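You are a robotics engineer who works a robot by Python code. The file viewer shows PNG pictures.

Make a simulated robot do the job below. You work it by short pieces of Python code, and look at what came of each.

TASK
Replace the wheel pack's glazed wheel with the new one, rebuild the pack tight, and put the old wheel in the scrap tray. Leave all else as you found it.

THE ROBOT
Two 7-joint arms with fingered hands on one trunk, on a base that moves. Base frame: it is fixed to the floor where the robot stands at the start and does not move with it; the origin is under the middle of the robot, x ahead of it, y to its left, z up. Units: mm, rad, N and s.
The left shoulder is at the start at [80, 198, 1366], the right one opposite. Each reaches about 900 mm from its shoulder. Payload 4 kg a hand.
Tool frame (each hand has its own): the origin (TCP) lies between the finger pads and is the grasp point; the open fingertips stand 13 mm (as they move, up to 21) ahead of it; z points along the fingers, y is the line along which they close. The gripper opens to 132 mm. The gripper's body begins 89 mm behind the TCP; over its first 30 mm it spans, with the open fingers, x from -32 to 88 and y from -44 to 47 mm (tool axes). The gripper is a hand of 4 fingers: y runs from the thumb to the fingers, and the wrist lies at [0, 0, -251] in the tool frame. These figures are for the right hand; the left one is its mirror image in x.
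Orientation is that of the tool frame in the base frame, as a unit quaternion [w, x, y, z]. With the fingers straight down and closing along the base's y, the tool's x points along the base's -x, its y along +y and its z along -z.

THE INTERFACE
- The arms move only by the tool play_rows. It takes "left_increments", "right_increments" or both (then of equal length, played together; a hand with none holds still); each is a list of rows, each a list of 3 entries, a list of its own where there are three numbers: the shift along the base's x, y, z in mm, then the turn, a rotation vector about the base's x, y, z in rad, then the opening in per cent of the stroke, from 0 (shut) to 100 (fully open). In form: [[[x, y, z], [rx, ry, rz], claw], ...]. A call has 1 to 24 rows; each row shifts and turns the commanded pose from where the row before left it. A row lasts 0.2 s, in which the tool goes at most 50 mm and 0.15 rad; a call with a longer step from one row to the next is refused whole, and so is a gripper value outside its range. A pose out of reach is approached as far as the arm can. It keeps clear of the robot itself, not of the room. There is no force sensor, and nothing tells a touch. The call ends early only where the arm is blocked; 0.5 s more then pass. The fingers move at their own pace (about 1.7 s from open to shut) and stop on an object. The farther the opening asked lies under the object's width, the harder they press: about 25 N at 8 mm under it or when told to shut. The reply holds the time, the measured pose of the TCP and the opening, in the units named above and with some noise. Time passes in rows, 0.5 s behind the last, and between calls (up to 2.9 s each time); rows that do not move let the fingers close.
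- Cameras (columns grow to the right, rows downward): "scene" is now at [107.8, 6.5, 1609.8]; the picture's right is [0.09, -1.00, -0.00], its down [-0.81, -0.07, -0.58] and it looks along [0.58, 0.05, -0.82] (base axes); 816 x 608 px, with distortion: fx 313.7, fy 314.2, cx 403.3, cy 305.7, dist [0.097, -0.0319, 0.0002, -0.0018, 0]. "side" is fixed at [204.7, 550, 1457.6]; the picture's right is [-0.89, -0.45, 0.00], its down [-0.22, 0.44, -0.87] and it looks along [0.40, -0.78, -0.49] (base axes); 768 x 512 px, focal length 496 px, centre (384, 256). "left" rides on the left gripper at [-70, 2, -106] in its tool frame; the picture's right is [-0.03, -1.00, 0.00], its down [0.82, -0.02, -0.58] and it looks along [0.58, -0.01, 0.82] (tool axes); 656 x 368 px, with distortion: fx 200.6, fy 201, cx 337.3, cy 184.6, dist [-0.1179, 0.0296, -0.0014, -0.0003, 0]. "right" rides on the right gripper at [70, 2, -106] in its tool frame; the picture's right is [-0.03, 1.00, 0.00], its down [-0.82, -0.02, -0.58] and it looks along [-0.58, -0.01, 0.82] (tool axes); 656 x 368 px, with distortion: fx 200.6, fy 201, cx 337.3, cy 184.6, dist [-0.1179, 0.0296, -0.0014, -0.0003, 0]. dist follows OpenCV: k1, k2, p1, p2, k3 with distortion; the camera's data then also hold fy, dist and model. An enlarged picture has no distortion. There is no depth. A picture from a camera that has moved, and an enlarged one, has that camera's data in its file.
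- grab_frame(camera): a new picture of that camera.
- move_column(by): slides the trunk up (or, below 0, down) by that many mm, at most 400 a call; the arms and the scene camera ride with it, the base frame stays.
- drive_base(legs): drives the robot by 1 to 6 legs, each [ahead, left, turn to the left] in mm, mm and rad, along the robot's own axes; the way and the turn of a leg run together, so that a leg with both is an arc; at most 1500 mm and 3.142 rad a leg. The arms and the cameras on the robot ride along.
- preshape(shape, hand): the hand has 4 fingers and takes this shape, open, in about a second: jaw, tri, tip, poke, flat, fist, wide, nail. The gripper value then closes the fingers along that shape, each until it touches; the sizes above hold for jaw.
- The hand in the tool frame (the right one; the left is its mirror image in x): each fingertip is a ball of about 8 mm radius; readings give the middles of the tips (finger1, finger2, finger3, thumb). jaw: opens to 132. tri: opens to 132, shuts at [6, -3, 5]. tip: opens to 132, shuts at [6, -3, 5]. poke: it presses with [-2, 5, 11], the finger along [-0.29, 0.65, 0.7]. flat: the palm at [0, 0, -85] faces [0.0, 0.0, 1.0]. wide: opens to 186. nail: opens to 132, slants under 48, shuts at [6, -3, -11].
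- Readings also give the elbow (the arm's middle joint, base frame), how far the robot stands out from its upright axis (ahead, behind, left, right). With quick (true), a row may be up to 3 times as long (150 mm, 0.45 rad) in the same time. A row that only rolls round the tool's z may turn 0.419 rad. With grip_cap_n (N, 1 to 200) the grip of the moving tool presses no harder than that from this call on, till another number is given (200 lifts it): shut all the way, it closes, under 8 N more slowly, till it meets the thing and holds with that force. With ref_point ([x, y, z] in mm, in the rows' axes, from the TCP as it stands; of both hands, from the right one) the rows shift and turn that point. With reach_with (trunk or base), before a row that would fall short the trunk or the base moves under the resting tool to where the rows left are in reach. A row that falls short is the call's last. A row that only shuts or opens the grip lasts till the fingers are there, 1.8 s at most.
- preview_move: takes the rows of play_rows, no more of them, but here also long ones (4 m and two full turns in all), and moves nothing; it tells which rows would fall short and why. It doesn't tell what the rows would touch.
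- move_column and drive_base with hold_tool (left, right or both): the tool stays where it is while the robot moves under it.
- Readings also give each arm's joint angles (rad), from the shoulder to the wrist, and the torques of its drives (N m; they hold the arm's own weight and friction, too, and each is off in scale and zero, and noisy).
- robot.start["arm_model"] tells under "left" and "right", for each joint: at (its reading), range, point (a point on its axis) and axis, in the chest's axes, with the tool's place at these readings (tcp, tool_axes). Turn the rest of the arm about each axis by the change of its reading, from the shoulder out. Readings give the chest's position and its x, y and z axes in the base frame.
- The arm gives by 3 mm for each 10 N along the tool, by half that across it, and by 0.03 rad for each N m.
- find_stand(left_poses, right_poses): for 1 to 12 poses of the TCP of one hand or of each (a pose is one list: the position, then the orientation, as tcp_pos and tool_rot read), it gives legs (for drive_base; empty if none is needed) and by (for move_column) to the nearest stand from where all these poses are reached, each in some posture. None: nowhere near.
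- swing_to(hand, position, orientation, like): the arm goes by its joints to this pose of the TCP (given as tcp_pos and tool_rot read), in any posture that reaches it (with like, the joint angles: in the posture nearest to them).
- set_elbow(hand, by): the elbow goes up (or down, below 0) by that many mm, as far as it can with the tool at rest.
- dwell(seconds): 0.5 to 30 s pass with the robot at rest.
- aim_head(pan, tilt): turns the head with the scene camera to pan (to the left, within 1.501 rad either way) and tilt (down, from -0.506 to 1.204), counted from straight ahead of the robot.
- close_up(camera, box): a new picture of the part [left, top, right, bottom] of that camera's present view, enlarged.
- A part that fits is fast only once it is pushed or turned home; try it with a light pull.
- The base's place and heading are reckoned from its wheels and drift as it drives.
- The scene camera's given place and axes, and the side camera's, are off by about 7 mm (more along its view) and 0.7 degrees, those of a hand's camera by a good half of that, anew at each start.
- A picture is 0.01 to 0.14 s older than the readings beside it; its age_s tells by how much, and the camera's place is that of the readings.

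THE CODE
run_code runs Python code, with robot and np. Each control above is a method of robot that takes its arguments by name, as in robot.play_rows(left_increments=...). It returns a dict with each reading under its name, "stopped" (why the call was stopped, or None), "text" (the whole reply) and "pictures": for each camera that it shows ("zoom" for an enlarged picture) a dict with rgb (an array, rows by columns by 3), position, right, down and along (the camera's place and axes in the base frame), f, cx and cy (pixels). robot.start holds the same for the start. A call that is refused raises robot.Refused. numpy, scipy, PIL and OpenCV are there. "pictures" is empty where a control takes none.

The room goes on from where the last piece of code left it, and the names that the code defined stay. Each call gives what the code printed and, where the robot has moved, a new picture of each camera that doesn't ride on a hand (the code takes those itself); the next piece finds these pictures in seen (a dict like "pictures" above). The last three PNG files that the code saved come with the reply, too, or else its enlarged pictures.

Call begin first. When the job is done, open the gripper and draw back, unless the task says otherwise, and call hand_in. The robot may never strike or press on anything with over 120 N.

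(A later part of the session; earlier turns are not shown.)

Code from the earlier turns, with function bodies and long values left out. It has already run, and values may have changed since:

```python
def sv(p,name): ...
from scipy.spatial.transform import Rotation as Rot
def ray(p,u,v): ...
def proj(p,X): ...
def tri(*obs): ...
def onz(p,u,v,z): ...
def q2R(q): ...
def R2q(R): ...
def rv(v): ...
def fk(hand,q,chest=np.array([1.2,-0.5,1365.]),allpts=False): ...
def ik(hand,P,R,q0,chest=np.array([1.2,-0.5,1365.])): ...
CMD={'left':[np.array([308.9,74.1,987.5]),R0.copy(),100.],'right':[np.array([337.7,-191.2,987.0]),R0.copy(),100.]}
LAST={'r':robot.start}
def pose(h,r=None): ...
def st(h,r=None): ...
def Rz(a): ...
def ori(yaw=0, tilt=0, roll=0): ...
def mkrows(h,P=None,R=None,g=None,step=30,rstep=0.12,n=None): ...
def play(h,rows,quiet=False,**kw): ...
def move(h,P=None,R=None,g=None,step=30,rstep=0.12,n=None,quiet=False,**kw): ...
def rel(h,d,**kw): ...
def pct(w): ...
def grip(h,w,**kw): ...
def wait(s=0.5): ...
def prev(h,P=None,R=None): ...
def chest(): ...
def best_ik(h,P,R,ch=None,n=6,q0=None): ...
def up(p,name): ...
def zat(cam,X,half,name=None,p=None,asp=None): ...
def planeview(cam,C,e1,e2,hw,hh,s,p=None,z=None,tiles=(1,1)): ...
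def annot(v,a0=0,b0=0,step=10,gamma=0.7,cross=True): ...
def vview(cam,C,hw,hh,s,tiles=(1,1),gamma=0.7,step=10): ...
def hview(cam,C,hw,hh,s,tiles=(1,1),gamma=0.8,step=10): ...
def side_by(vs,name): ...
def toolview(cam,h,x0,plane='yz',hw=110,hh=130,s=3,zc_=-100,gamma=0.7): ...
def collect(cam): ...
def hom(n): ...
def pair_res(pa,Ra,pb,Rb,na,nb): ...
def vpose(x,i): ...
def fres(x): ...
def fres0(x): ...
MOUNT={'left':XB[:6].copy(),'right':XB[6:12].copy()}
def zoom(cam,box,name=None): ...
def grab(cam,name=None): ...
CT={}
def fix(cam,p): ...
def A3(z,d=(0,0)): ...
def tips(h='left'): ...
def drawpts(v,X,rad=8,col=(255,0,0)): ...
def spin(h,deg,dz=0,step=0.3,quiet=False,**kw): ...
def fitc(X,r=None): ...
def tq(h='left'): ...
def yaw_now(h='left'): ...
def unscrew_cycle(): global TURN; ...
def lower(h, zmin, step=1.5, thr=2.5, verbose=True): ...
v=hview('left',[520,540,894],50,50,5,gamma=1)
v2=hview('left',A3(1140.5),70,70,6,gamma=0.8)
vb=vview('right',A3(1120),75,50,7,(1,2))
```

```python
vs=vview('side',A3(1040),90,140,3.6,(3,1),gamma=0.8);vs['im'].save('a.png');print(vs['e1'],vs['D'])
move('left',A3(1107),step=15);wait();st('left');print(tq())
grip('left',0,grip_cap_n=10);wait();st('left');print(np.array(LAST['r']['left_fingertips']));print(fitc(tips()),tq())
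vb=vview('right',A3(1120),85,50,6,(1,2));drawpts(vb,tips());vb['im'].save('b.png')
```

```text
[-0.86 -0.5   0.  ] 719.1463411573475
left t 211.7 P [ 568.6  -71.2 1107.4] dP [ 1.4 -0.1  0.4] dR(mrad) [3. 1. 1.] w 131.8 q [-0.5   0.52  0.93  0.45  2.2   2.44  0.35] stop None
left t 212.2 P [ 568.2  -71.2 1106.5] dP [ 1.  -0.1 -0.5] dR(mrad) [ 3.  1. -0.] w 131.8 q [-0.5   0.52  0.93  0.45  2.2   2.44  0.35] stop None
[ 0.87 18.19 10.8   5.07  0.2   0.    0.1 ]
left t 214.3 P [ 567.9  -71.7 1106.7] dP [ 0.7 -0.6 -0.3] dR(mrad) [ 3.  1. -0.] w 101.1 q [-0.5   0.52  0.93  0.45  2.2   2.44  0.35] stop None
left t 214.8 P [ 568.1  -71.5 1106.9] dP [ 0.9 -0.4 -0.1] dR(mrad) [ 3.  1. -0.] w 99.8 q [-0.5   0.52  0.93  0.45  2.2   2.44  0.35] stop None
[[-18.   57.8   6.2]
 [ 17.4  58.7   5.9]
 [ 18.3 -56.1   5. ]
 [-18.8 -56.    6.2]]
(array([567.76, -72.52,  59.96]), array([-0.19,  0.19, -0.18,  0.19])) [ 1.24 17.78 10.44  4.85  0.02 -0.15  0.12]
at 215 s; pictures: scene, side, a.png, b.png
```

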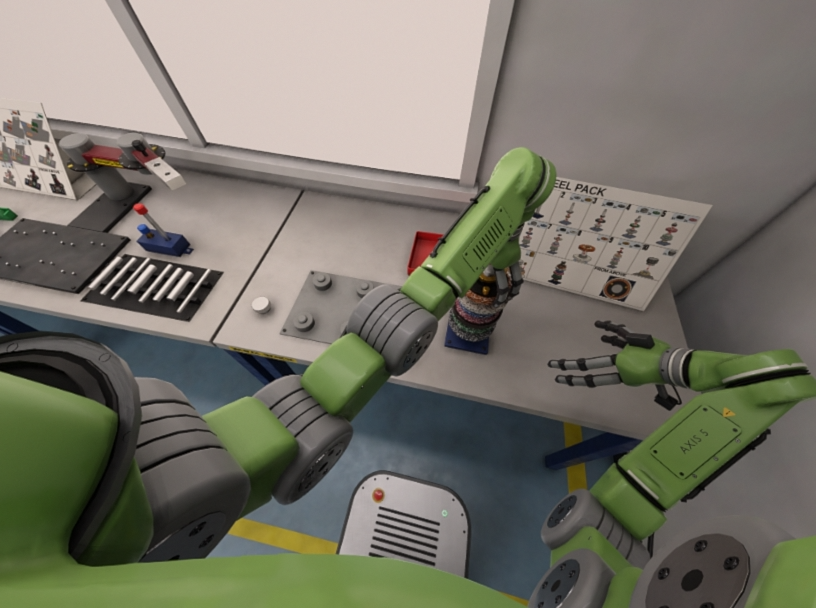

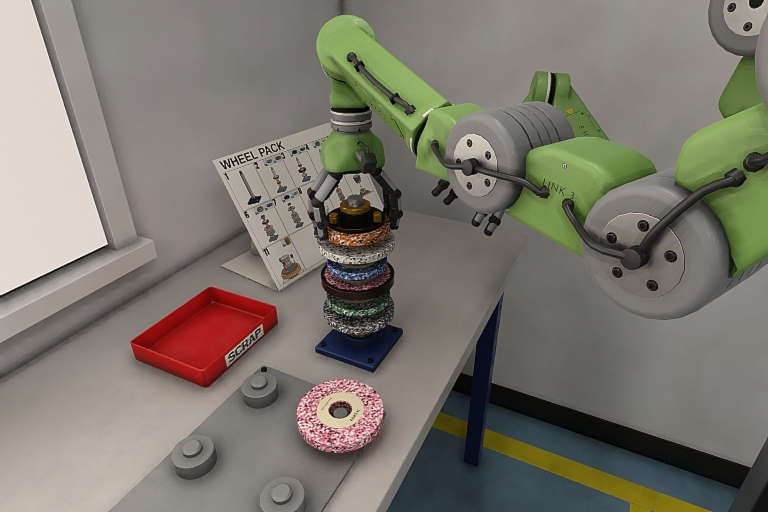

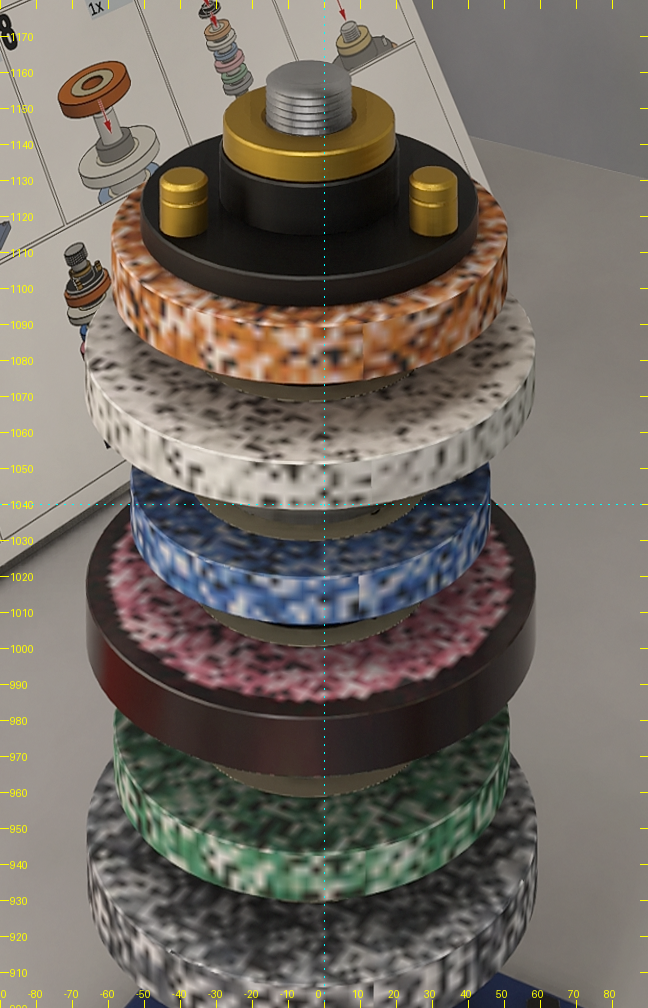

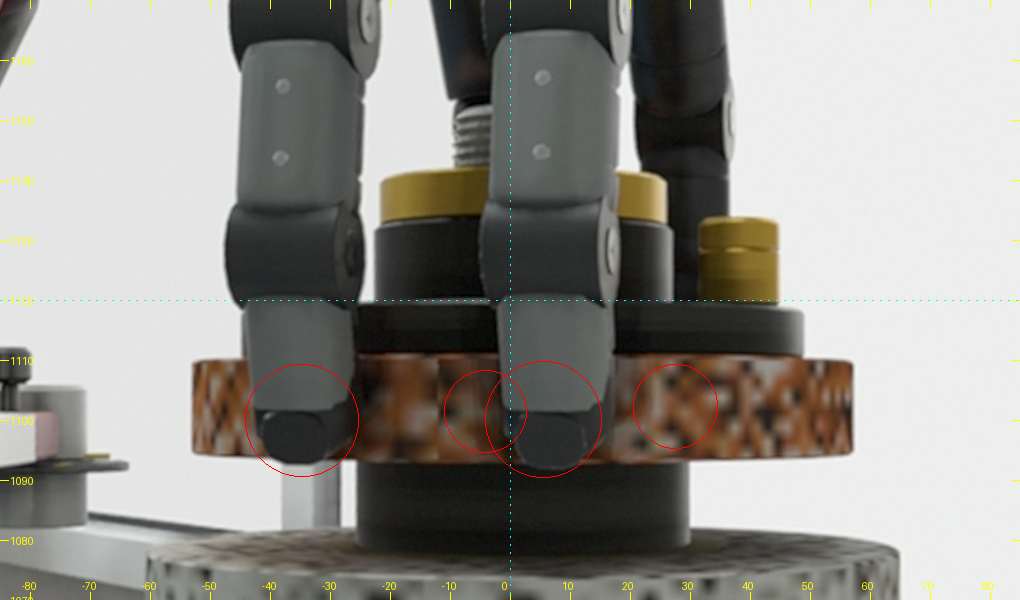

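```python
AX=np.array([567.6,-71.7])
def tview(h,zt,hw=70,s=6,gamma=0.8,c=(0,0)):
    # hand camera's picture laid on the plane z=zt of its own tool frame
    P,R=pose(h);p=grab(h)
    # exact camera-in-tool pose
    m=MOUNT[h];Rc=CT[h][1];pos=CT[h][0]+Rc@m[:3];Rc=Rc@rv(m[3:]/1000)
    def intool(q):
        q=dict(q);q['position']=pos;q['right'],q['down'],q['along']=Rc.T;return q
    pt=intool(p);C=np.array([c[0],c[1],zt]);cor=np.array([C+[a*hw,b*hw,0] for a in(-1,0,1) for b in(-1,0,1)])
    uv=proj(pt,cor);H,W=p['rgb'].shape[:2];lo=uv.min(0)-3;hi=uv.max(0)+4
    z=intool(zoom(h,[max(0,lo[0]),max(0,lo[1]),min(W,hi[0]),min(H,hi[1])]))
    v=planeview(h,C,[0,1,0],[1,0,0],hw,hw,s,pt,z);v['im']=annot(v,c[1],c[0],10,gamma);return v
grip('left',0,grip_cap_n=200);wait();st('left');print(np.array(LAST['r']['left_fingertips']));print(fitc(tips()),tq())
o0=tview('left',-3.3);REF={'orange_seat':(pose('left'),o0)}
for i in range(4):
    rel('left',[0,0,4],n=2);print(tq())
o1=tview('left',-3.3);side_by([o0,o1],'a.png')
vb=vview('right',A3(1120),85,50,6,(1,2));drawpts(vb,tips());vb['im'].save('b.png')
```

```text
left t 215.4 P [ 568.3  -71.2 1106.7] dP [ 1.1 -0.1 -0.3] dR(mrad) [ 3.  1. -0.] w 97.1 q [-0.5   0.52  0.93  0.45  2.2   2.44  0.35] stop None
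left t 215.9 P [ 568.2  -71.3 1106.7] dP [ 1.  -0.2 -0.3] dR(mrad) [ 3.  1. -0.] w 96.0 q [-0.5   0.52  0.93  0.45  2.2   2.44  0.35] stop None
[[-18.   57.8   6.2]
 [ 18.   58.    5.9]
 [ 17.7 -54.8   4.6]
 [-19.3 -54.7   6. ]]
(array([567.01, -72.21,  59.21]), array([-0.15,  0.15, -0.15,  0.15])) [ 1.07 17.36 10.57  5.19  0.19 -0.05  0.13]
left t 216.5 P [ 568.   -70.6 1107.9] dP [ 0.8  0.5 -3.1] dR(mrad) [ 2.  6. -0.] w 96.0 q [-0.5   0.51  0.95  0.45  2.19  2.45  0.34] stop None
[ 1.27 22.13 14.11  7.07  0.19  0.32  0.08]
left t 217.2 P [ 568.5  -71.2 1113. ] dP [ 1.3 -0.1 -2. ] dR(mrad) [2. 4. 1.] w 96.0 q [-0.5   0.51  0.96  0.44  2.19  2.46  0.33] stop None
[ 0.68 22.22 14.62  7.16  0.24  0.24  0.05]
left t 217.9 P [ 568.3  -71.2 1117.4] dP [ 1.1 -0.1 -1.6] dR(mrad) [3. 1. 1.] w 95.9 q [-0.5   0.52  0.96  0.43  2.18  2.47  0.33] stop None
[ 0.13 23.34 14.31  7.38  0.58  0.24  0.14]
left t 218.6 P [ 567.7  -70.7 1121.1] dP [ 0.5  0.4 -1.9] dR(mrad) [ 2.  4. -0.] w 95.9 q [-0.5   0.52  0.98  0.43  2.17  2.48  0.32] stop None
[ 0.99 22.07 14.36  7.61  0.17  0.14  0.09]
at 219 s; pictures: scene, side, a.png, b.png
```

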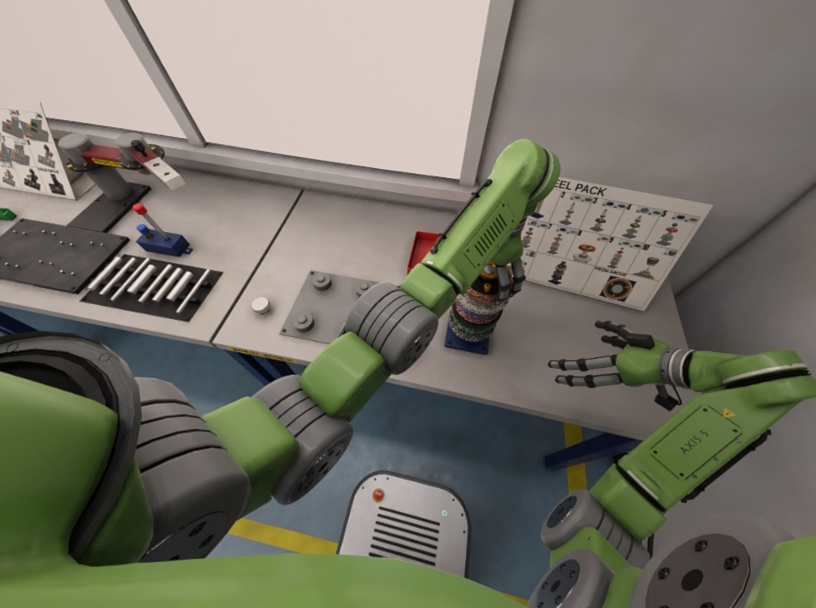

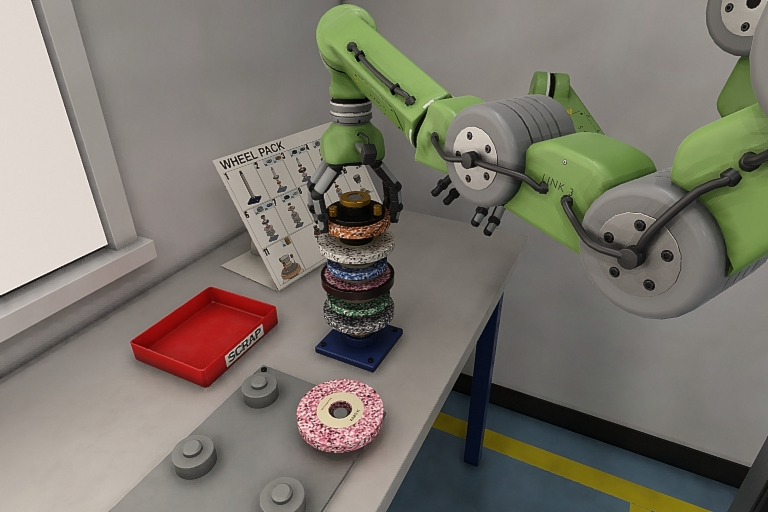

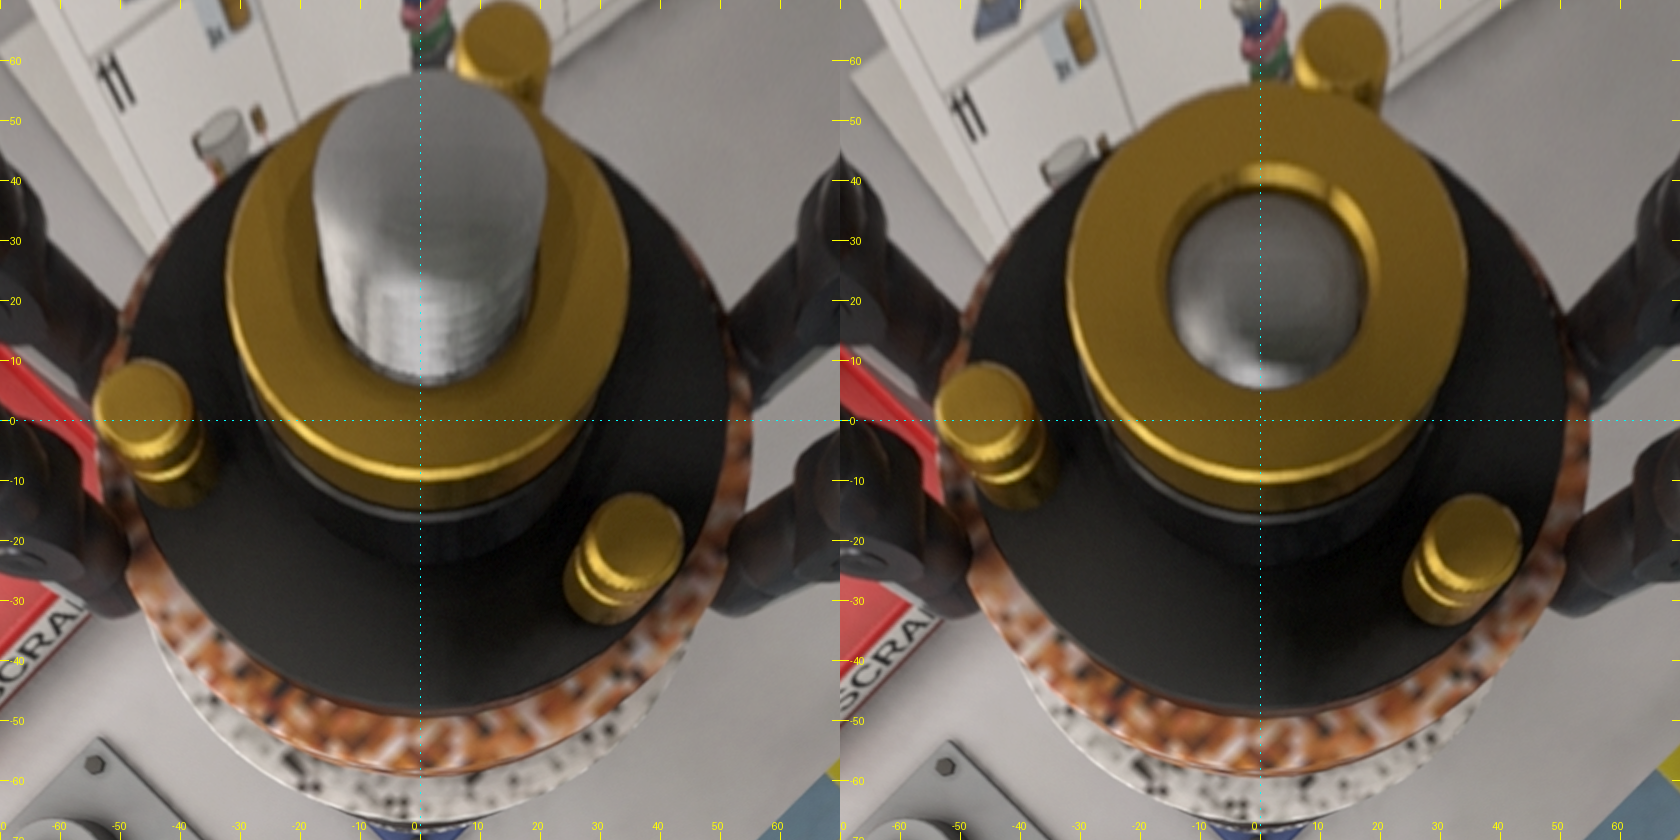

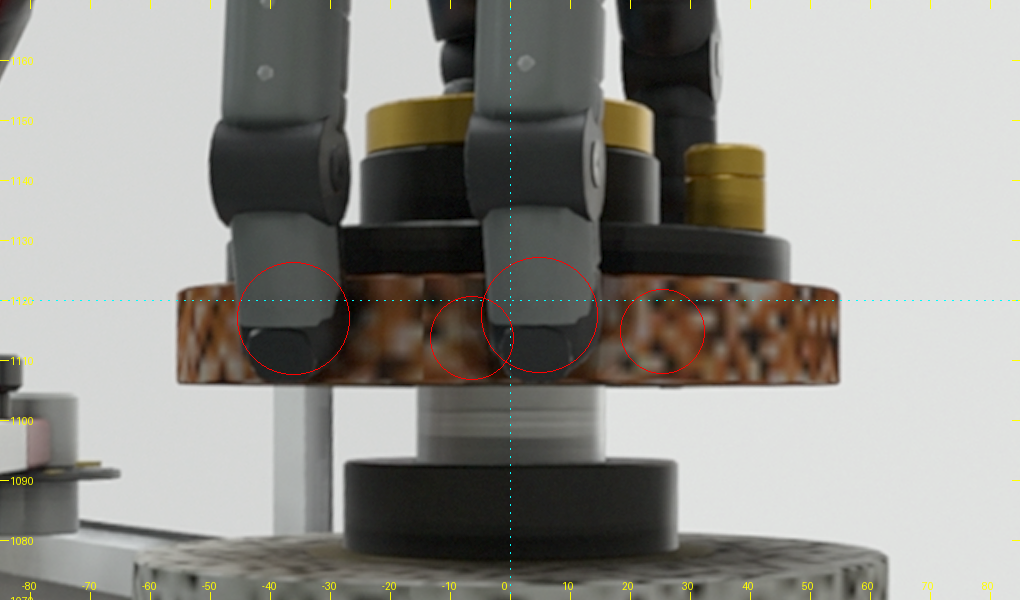

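```python
MOUNT['left'][:3]+=CT['left'][1].T@np.array([2.5,0,0])
for i in range(5):
    rel('left',[0,0,9],n=3);print(tq())
wait();o2=tview('left',-3.3);REF['orange_above']=(pose('left'),o2,np.array(LAST['r']['left_fingertips']),CMD['left'][0].copy())
vb=vview('right',A3(1140),85,70,5,(1,2));vs=vview('side',A3(1140),85,70,5,(1,1));side_by([vb,vs],'b.png');o2['im'].save('a.png')
```

```text
left t 219.5 P [ 567.7  -70.1 1130.4] dP [ 0.5  1.  -1.6] dR(mrad) [ 2.  4. -0.] w 95.9 q [-0.5   0.53  1.    0.41  2.15  2.5   0.3 ] stop None
[ 0.91 22.97 14.    7.02  0.22  0.12  0.11]
left t 221.2 P [ 567.9  -71.8 1143.1] dP [ 0.7 -0.7  2.1] dR(mrad) [ 3.  1. -0.] w 95.9 q [-0.51  0.55  1.02  0.38  2.13  2.53  0.28] stop None
[ 0.86 22.85 14.47  7.41  0.16  0.02  0.08]
left t 222.3 P [ 566.1  -71.1 1151.1] dP [-1.1  0.   1.1] dR(mrad) [2. 6. 1.] w 95.9 q [-0.51  0.56  1.04  0.36  2.11  2.55  0.27] stop None
[ 1.02 23.61 14.01  7.62  0.3  -0.09  0.11]
left t 223.3 P [ 567.7  -71.6 1161.4] dP [ 0.5 -0.5  2.4] dR(mrad) [ 3.  1. -0.] w 95.9 q [-0.5   0.57  1.05  0.34  2.1   2.57  0.25] stop None
[ 0.8  23.42 14.07  7.53  0.22 -0.01  0.13]
left t 225.0 P [ 566.6  -69.9 1170.6] dP [-0.6  1.2  2.6] dR(mrad) [2. 4. 1.] w 95.9 q [-0.5   0.59  1.07  0.31  2.08  2.59  0.23] stop None
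[ 0.91 23.34 14.11  7.51  0.25 -0.02  0.12]
at 226 s; pictures: scene, side, b.png, a.png
```

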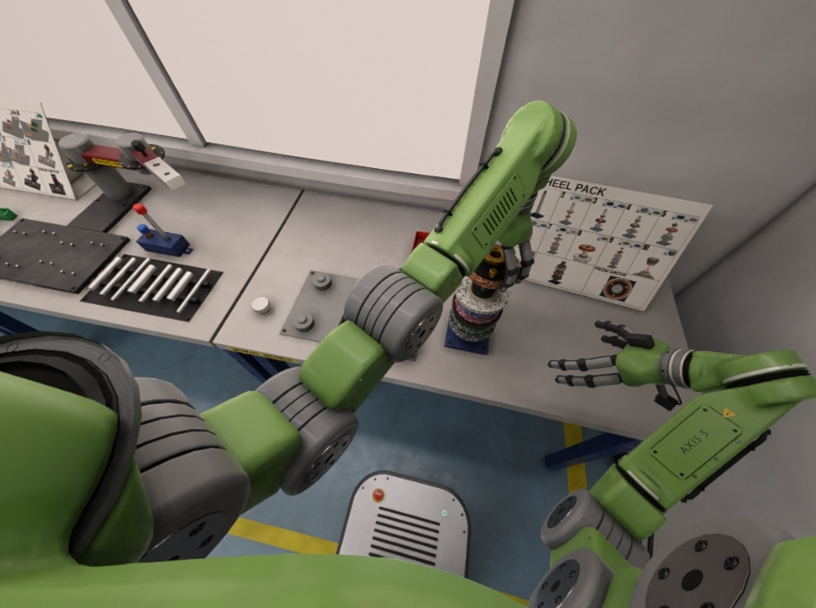

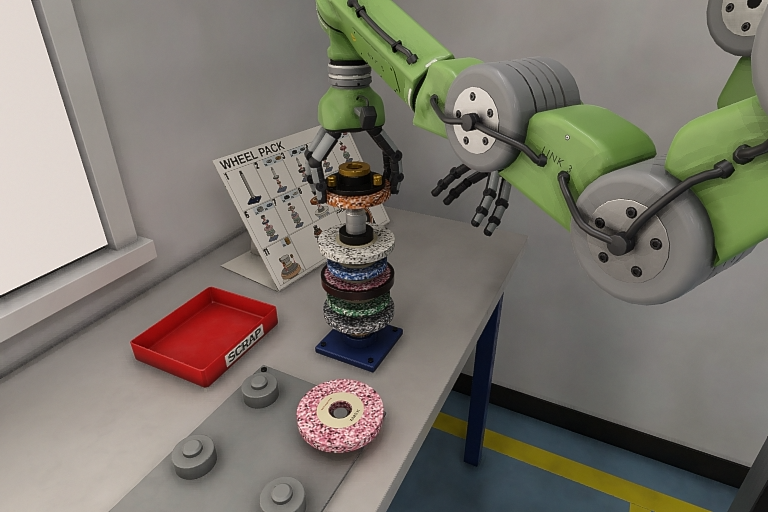

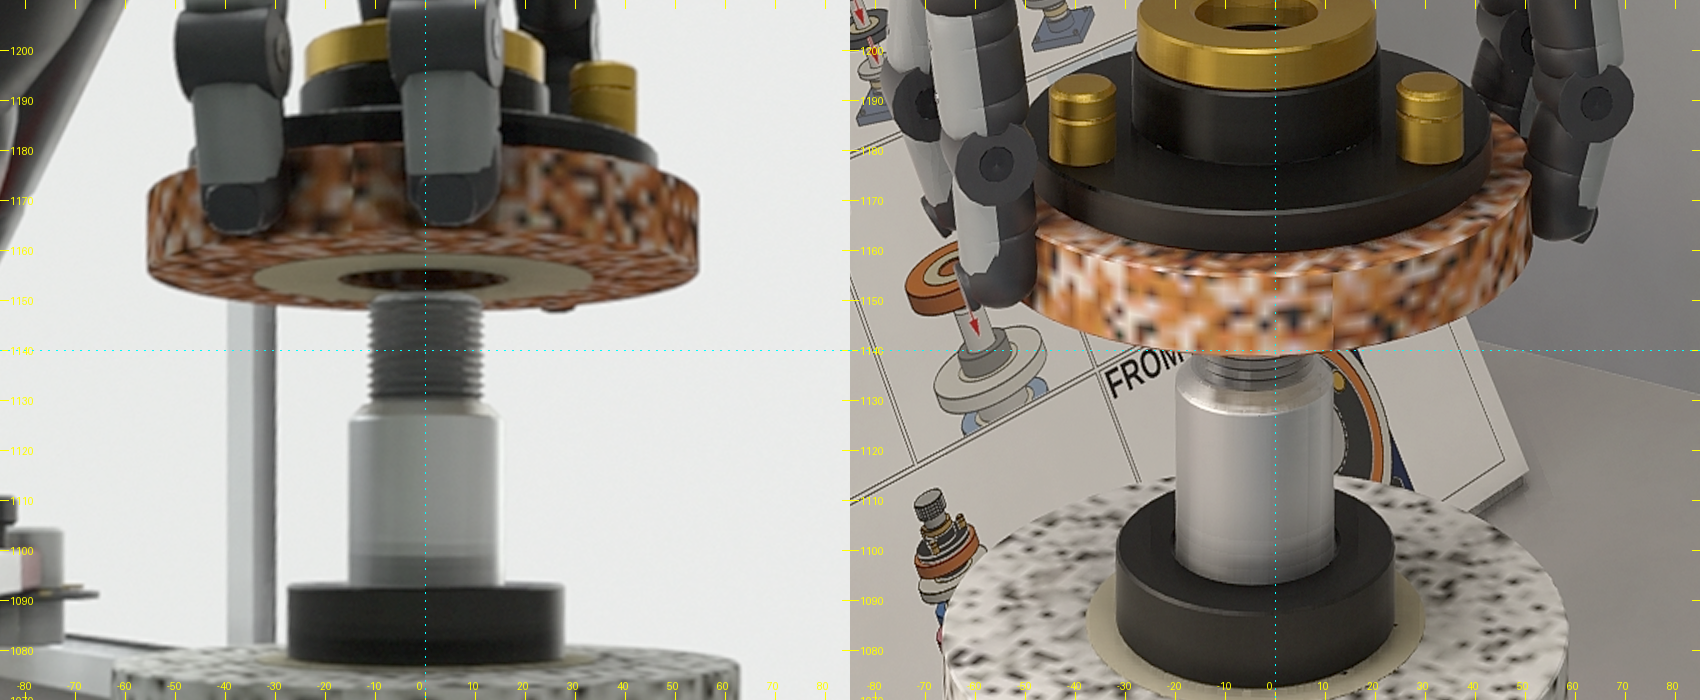

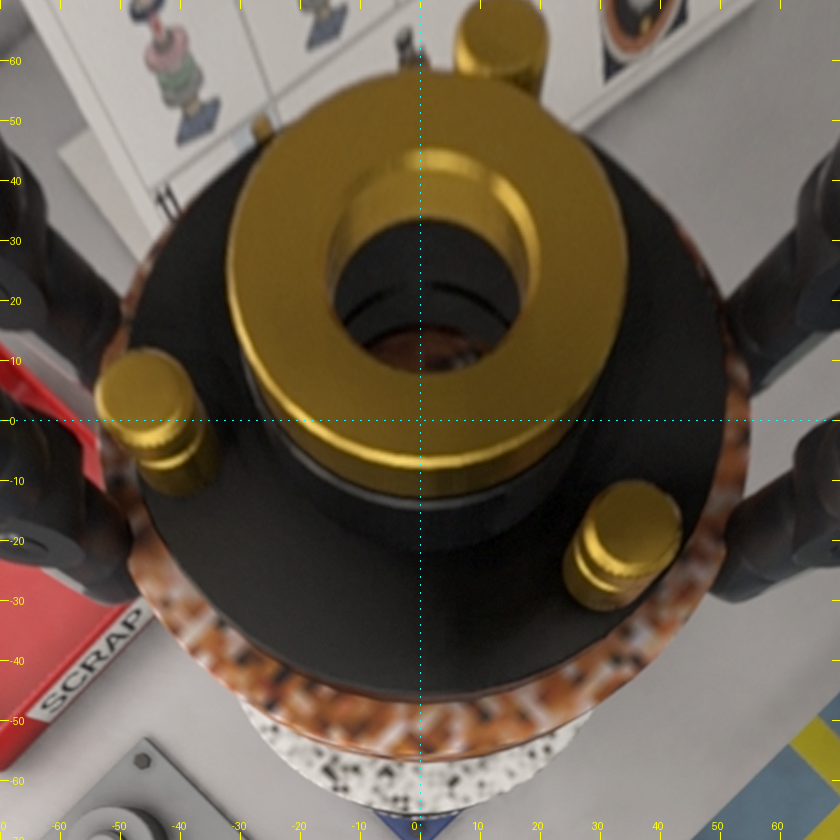

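```python
PEG={1:(494,119.3),2:(493.8,260.7),3:(493.8,402),4:(644,119.3),5:(644.2,260.6),6:(644.2,402)};ZP=890
def PG(i,z,d=(0,0)): return np.array([PEG[i][0]+d[0],PEG[i][1]+d[1],z])
def smooth(h,P=None,R=None,g=None,vmax=22,rmax=0.08,quiet=False,check=True,**kw):
    # straight move with soft start and stop
    P0,Ra,g0=CMD[h];P=P0 if P is None else np.array(P,float);R=Ra if R is None else R;g=g0 if g is None else g
    d=P-P0;w=Rot.from_matrix(R@Ra.T).as_rotvec()
    n=max(2,int(np.ceil(1.5*max(np.linalg.norm(d)/vmax,np.linalg.norm(w)/rmax))));n=min(n,24)
    s=np.diff((1-np.cos(np.linspace(0,np.pi,n+1)))/2)
    rows=[[(d*k).tolist(),(w*k).tolist(),float(g)] for k in s]
    if check:
        t=robot.preview_move(**{h+'_increments':rows})['text']
        if not t.startswith('every'): raise RuntimeError(t)
    return play(h,rows,quiet,**kw)
smooth('left',A3(1180));smooth('left',[590,110,1175]);smooth('left',PG(2,960));wait()
v=hview('left',PG(2,890),100,100,4,gamma=1);print(v['pos']);o=tview('left',-3.3,s=5);side_by([v,o],'a.png')
vs=vview('side',PG(2,925),85,70,5,(1,1));vs['im'].save('b.png')
```

```text
left t 226.4 P [ 566.2  -70.9 1180.5] dP [-1.4  0.8  0.5] dR(mrad) [ 2.  4. -0.] w 95.9 q [-0.51  0.61  1.09  0.28  2.06  2.62  0.21] stop None
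left t 230.3 P [ 589.4  111.3 1176.9] dP [-0.6  1.3  1.9] dR(mrad) [ 2.  4. -0.] w 95.9 q [-0.17  0.37  1.4   0.22  2.05  2.64 -0.14] stop None
left t 235.5 P [493.3 260.9 962.2] dP [-0.5  0.2  2.2] dR(mrad) [ 2.  4. -0.] w 95.8 q [ 0.15 -0.29  1.26  0.77  2.39  2.16 -0.12] stop None
[ 446.36  310.25 1071.57]
at 236 s; pictures: scene, side, a.png, b.png
```

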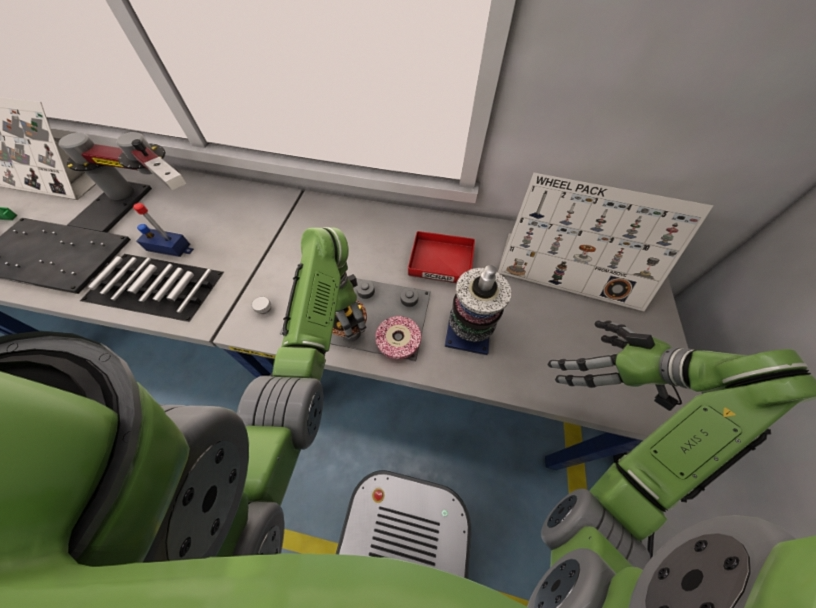

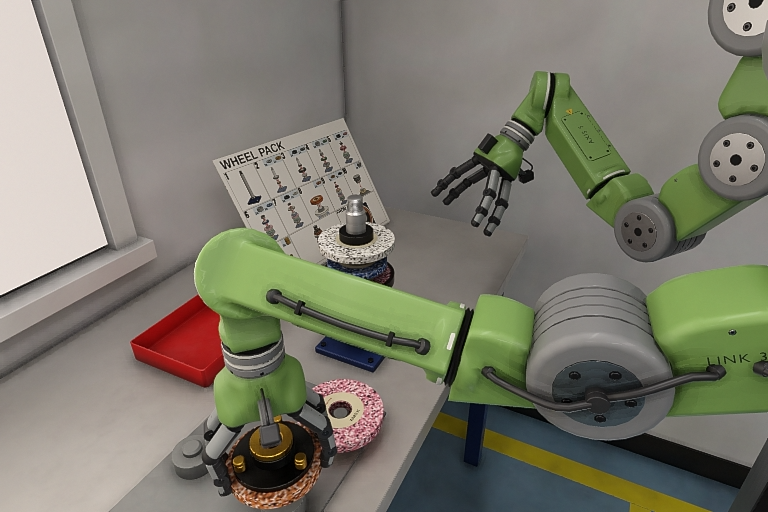

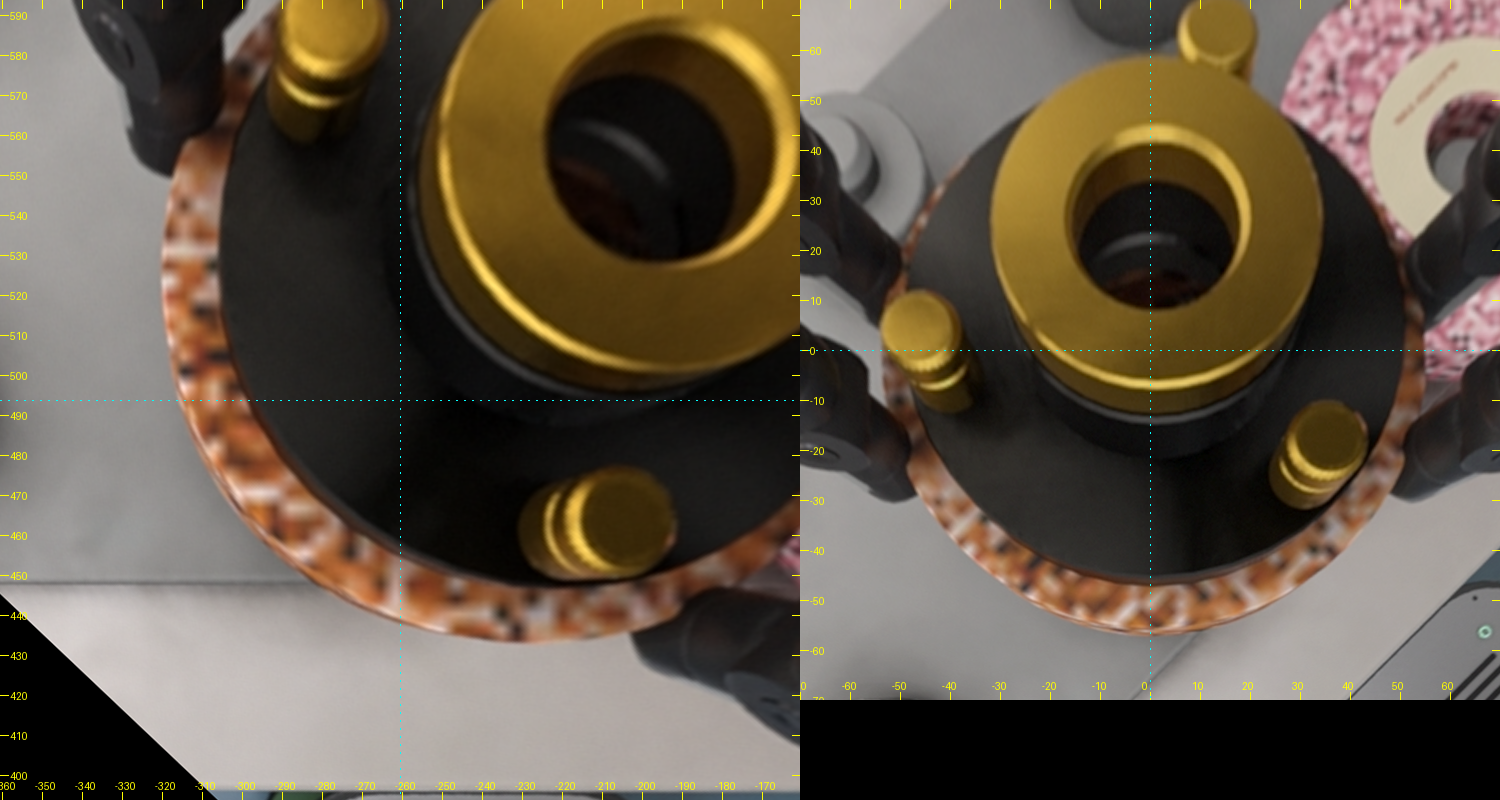

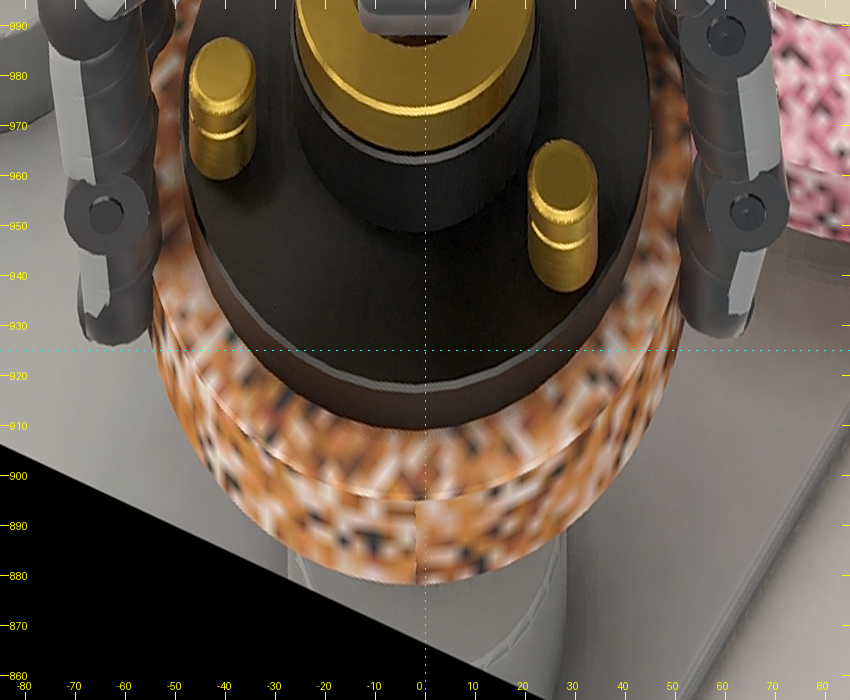

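```python
def lower(h,zmin,step=2,drop=3.5,verbose=True,n=1):
    # go down in small steps; stop when the shoulder torques show that the load rests
    def load(): t=tq(h);return t[1]+t[2]+t[3]
    hist=[load()]
    while CMD[h][0][2]>zmin+1e-6:
        rel(h,[0,0,-min(step,CMD[h][0][2]-zmin)],quiet=True,n=n);P,R=pose(h);d=P-CMD[h][0]
        if verbose: print('  cmd z %.1f'%CMD[h][0][2],'P',P,'dz %.1f'%d[2],'dR',np.round(1000*Rot.from_matrix(R@CMD[h][1].T).as_rotvec()),'load %.1f'%load(),'tq',tq(h))
        if load()<np.median(hist[-8:] if len(hist)>8 else hist)-drop: return True
        hist.append(load())
    return False
smooth('left',PG(2,920),vmax=12)
print(lower('left',896,drop=7))
```

```text
left t 237.7 P [493.  261.2 922.7] dP [-0.8  0.5  2.7] dR(mrad) [ 2.  4. -0.] w 95.8 q [ 0.15 -0.26  1.14  0.78  2.46  2.04 -0.05] stop None
  cmd z 918.0 P [494.1 260.8 921.4] dz 3.4 dR [ 2.  4. -0.] load 35.4 tq [ 0.99 13.6  13.91  7.87  0.16 -0.03  0.1 ]
  cmd z 916.0 P [494.4 261.6 917.9] dz 1.9 dR [ 2.  4. -0.] load 35.6 tq [ 1.14 13.56 14.05  8.01  0.19  0.02  0.1 ]
  cmd z 914.0 P [495.2 261.6 914.4] dz 0.4 dR [ 2.  4. -0.] load 35.9 tq [ 0.61 13.69 14.16  8.01  0.22 -0.07  0.11]
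  cmd z 912.0 P [494.5 261.8 912.6] dz 0.6 dR [ 2.  4. -0.] load 36.0 tq [ 1.06 14.53 13.76  7.68  0.3  -0.04  0.06]
  cmd z 910.0 P [494.4 261.8 912.1] dz 2.1 dR [ 2.  4. -0.] load 36.0 tq [ 1.05 14.39 13.87  7.79  0.24 -0.04  0.07]
  cmd z 908.0 P [494.8 261.5 908.5] dz 0.5 dR [ 2.  4. -0.] load 35.7 tq [ 1.09 13.67 13.95  8.05  0.22 -0.01  0.09]
  cmd z 906.0 P [494.6 260.7 909.2] dz 3.2 dR [ 2.  4. -0.] load 35.6 tq [ 0.9  13.65 13.93  8.05  0.18 -0.01  0.09]
  cmd z 904.0 P [493.4 261.4 905.9] dz 1.9 dR [ 2.  4. -0.] load 35.5 tq [ 0.94 13.6  13.99  7.94  0.21  0.03  0.09]
  cmd z 902.0 P [493.4 261.7 905.4] dz 3.4 dR [ 1.  2. -0.] load 34.2 tq [ 1.03 13.79 13.02  7.43  0.26 -0.02  0.08]
  cmd z 900.0 P [493.5 261.7 905.3] dz 5.3 dR [ 1.  2. -0.] load 29.2 tq [ 0.64 12.04 11.25  5.95  0.36 -0.03  0.08]
  cmd z 898.0 P [493.5 261.6 905.1] dz 7.1 dR [ 3.  1. -0.] load 25.2 tq [-0.5  10.59  9.74  4.86  0.86  0.05  0.13]
True
at 245 s; pictures: scene, side
```

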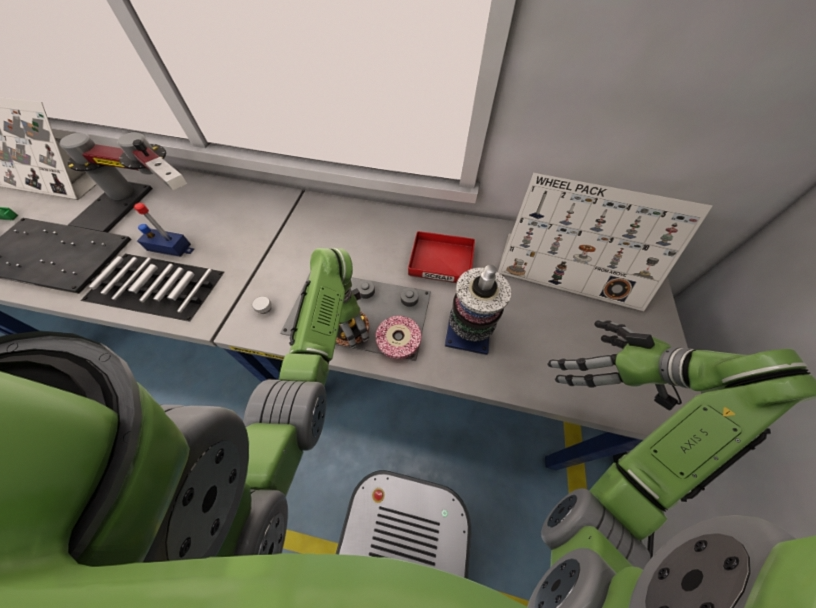

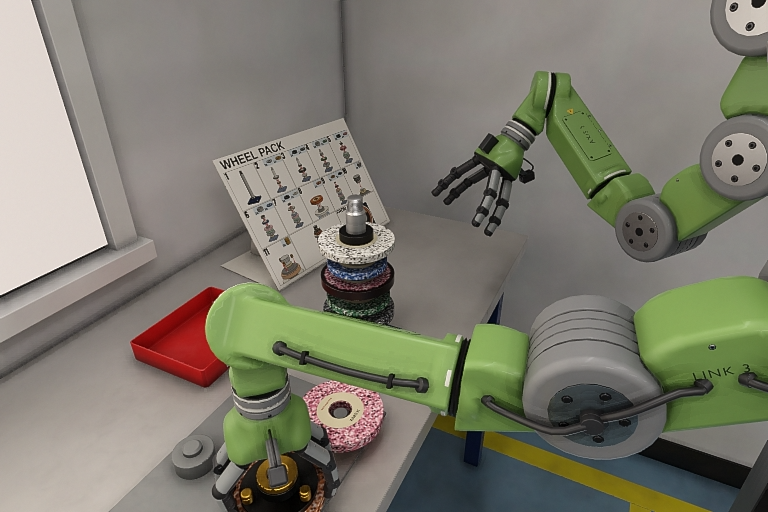

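```python
rel('left',[0,0,1.5],quiet=True);PARK={'orange':pose('left')}
grip('left',122);print(tq())
smooth('left',PG(2,1000),vmax=20);wait()
v=hview('left',PG(2,907.5),90,90,4.5,gamma=1);print(v['pos']);v['im'].save('a.png');ZP=891.3
smooth('left',[590,110,1175],vmax=30);smooth('left',A3(1180),g=100,vmax=30);wait()
v=hview('left',A3(1078),80,80,5,gamma=1);print(v['pos']);v['im'].save('b.png')
```

```text
left t 247.6 P [494.  259.7 901.9] dP [ 0.2 -1.   2.4] dR(mrad) [ 2.  4. -0.] w 123.2 q [ 0.15 -0.23  1.07  0.77  2.5   1.97 -0.01] stop None
[ 0.99 10.   10.05  5.27  0.18 -0.02  0.08]
left t 249.7 P [ 494.3  260.7 1001.1] dP [0.5 0.  1.1] dR(mrad) [ 3.  1. -0.] w 123.0 q [ 0.15 -0.31  1.35  0.77  2.3   2.29 -0.2 ] stop None
[ 445.81  309.15 1110.47]
left t 253.8 P [ 589.9  110.3 1177.6] dP [-0.1  0.3  2.6] dR(mrad) [ 2.  4. -0.] w 123.0 q [-0.17  0.39  1.34  0.28  2.    2.69 -0.19] stop None
left t 256.3 P [ 568.5  -70.9 1181.7] dP [0.9 0.8 1.7] dR(mrad) [ 3.  1. -0.] w 131.9 q [-0.5   0.62  1.02  0.36  2.02  2.67  0.17] stop None
[ 520.12  -22.16 1290.73]
at 257 s; pictures: scene, side, a.png, b.png
```

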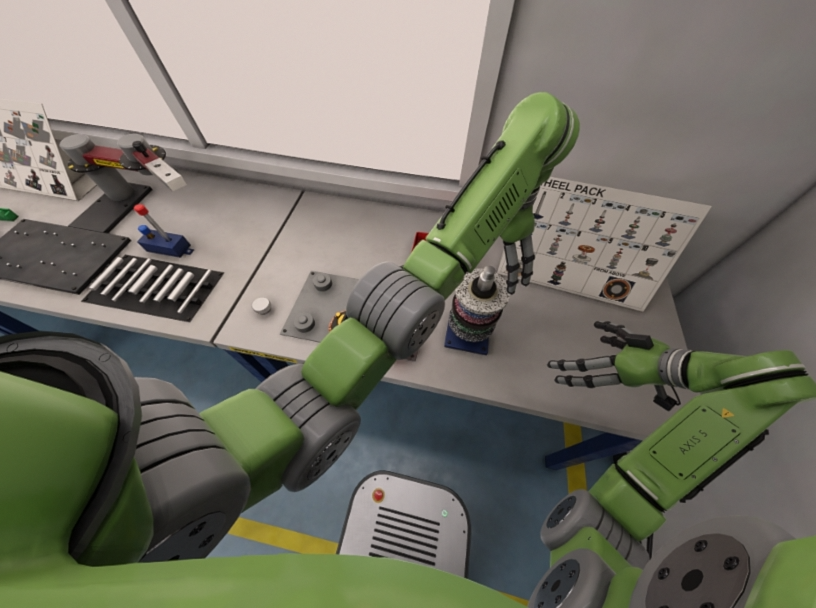

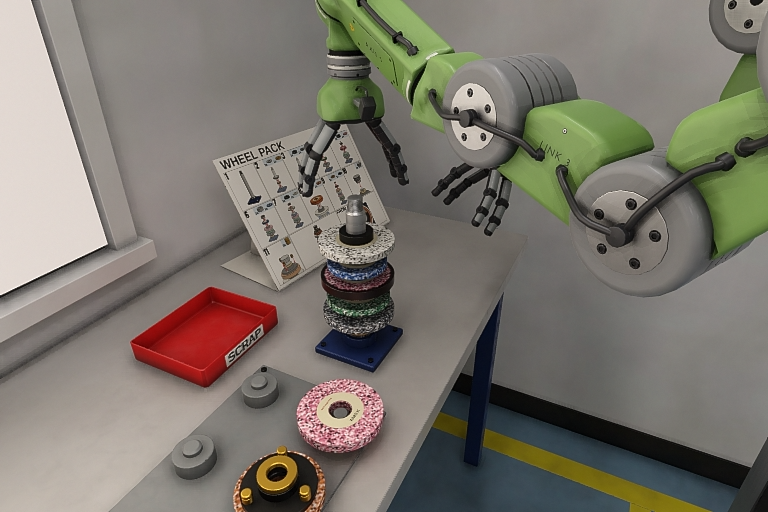

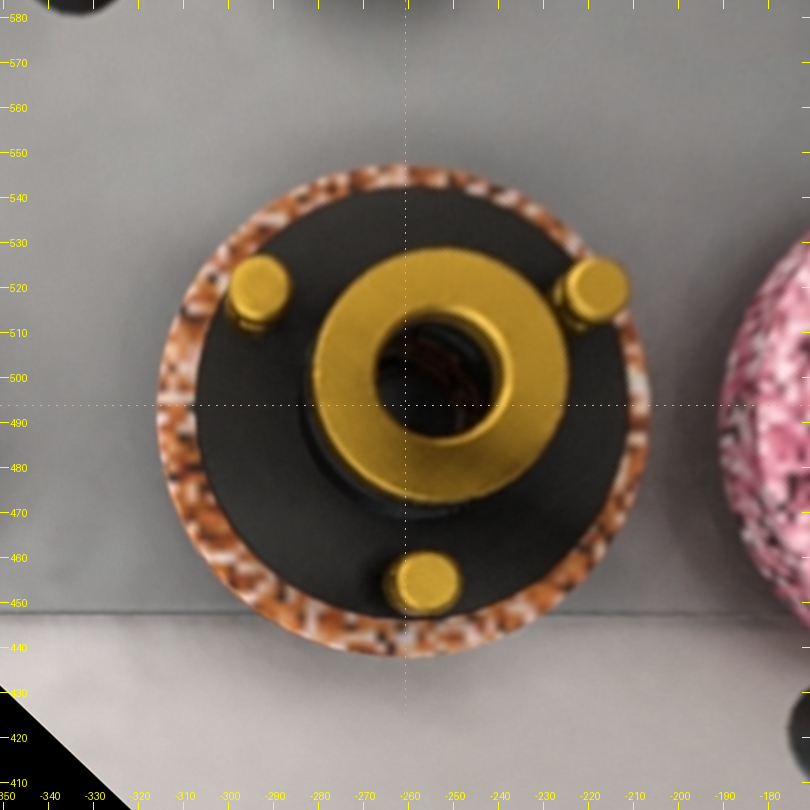

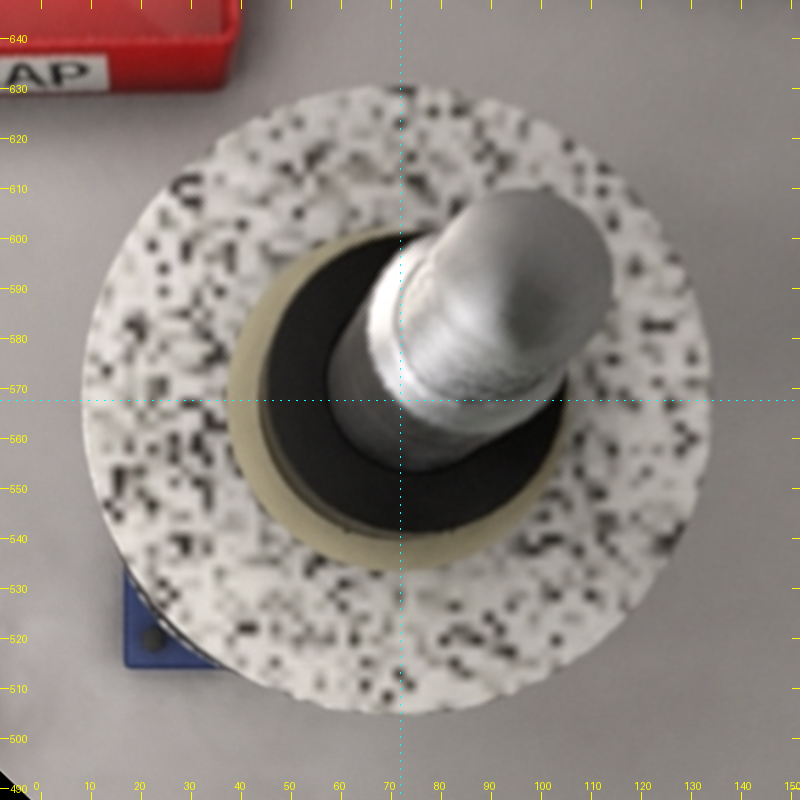

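```python
def settle(h,P,tol=1.0,it=3,R=None,quiet=True):
    # trim the command until the measured pose is at P
    P=np.array(P,float)
    for i in range(it):
        wait();e=P-pose(h)[0]
        if np.abs(e).max()<tol: break
        rel(h,0.7*e,quiet=True)
    wait();st(h)
def showgrip(h='left'):
    print(np.array(LAST['r'][h+'_fingertips']).tolist(),'fit',fitc(tips(h))[0],'tq',tq(h))
smooth('left',A3(1100),vmax=20);settle('left',A3(1100),1.3)
smooth('left',CMD['left'][0]+[0,0,-23],vmax=8);wait();st('left');print(tq())
grip('left',0,grip_cap_n=10);wait();showgrip()
grip('left',0,grip_cap_n=200);wait();showgrip()
vb=vview('right',A3(1120),95,75,5,(1,2));drawpts(vb,tips());vb['im'].save('b.png')
REF['white_seat']=(pose('left'),tview('left',-1.5,hw=75))
```

```text
left t 258.3 P [ 567.9  -70.7 1102.7] dP [0.3 1.  2.7] dR(mrad) [ 2.  4. -0.] w 131.9 q [-0.5   0.53  0.82  0.57  2.16  2.49  0.31] stop None
left t 260.4 P [ 567.2  -71.8 1099.4] dP [-0.19  0.67  1.36] dR(mrad) [ 3.  1. -0.] w 131.9 q [-0.5   0.52  0.82  0.58  2.17  2.49  0.32] stop None
left t 261.8 P [ 568.3  -71.7 1076.6] dP [0.91 0.77 1.56] dR(mrad) [ 2.  4. -0.] w 131.9 q [-0.5   0.52  0.75  0.62  2.21  2.43  0.36] stop None
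left t 262.3 P [ 568.3  -71.6 1076.7] dP [0.91 0.87 1.66] dR(mrad) [ 3.  1. -0.] w 131.9 q [-0.5   0.52  0.75  0.62  2.21  2.43  0.36] stop None
[ 0.89 17.97 10.66  5.09  0.22 -0.03  0.09]
left t 263.6 P [ 568.3  -71.8 1077.1] dP [0.91 0.67 2.06] dR(mrad) [ 3.  1. -0.] w 118.7 q [-0.5   0.52  0.75  0.62  2.21  2.43  0.36] stop None
[[-18.4, 65.5, 5.2], [17.9, 64.7, 6.0], [18.3, -65.0, 5.8], [-18.0, -65.8, 5.8]] fit [567.45 -70.52  67.74] tq [ 1.05 17.44 10.21  4.69  0.18  0.01  0.12]
left t 264.8 P [ 568.5  -71.7 1077.1] dP [1.11 0.77 2.06] dR(mrad) [ 4.  5. -3.] w 117.4 q [-0.5   0.52  0.75  0.62  2.21  2.43  0.36] stop None
[[-18.3, 64.9, 5.7], [18.0, 64.1, 6.6], [17.9, -63.7, 5.3], [-18.8, -63.8, 6.5]] fit [567.46 -71.15  66.68] tq [ 1.06 17.03  9.88  4.58  0.23  0.15  0.15]
at 265 s; pictures: scene, side, b.png
```

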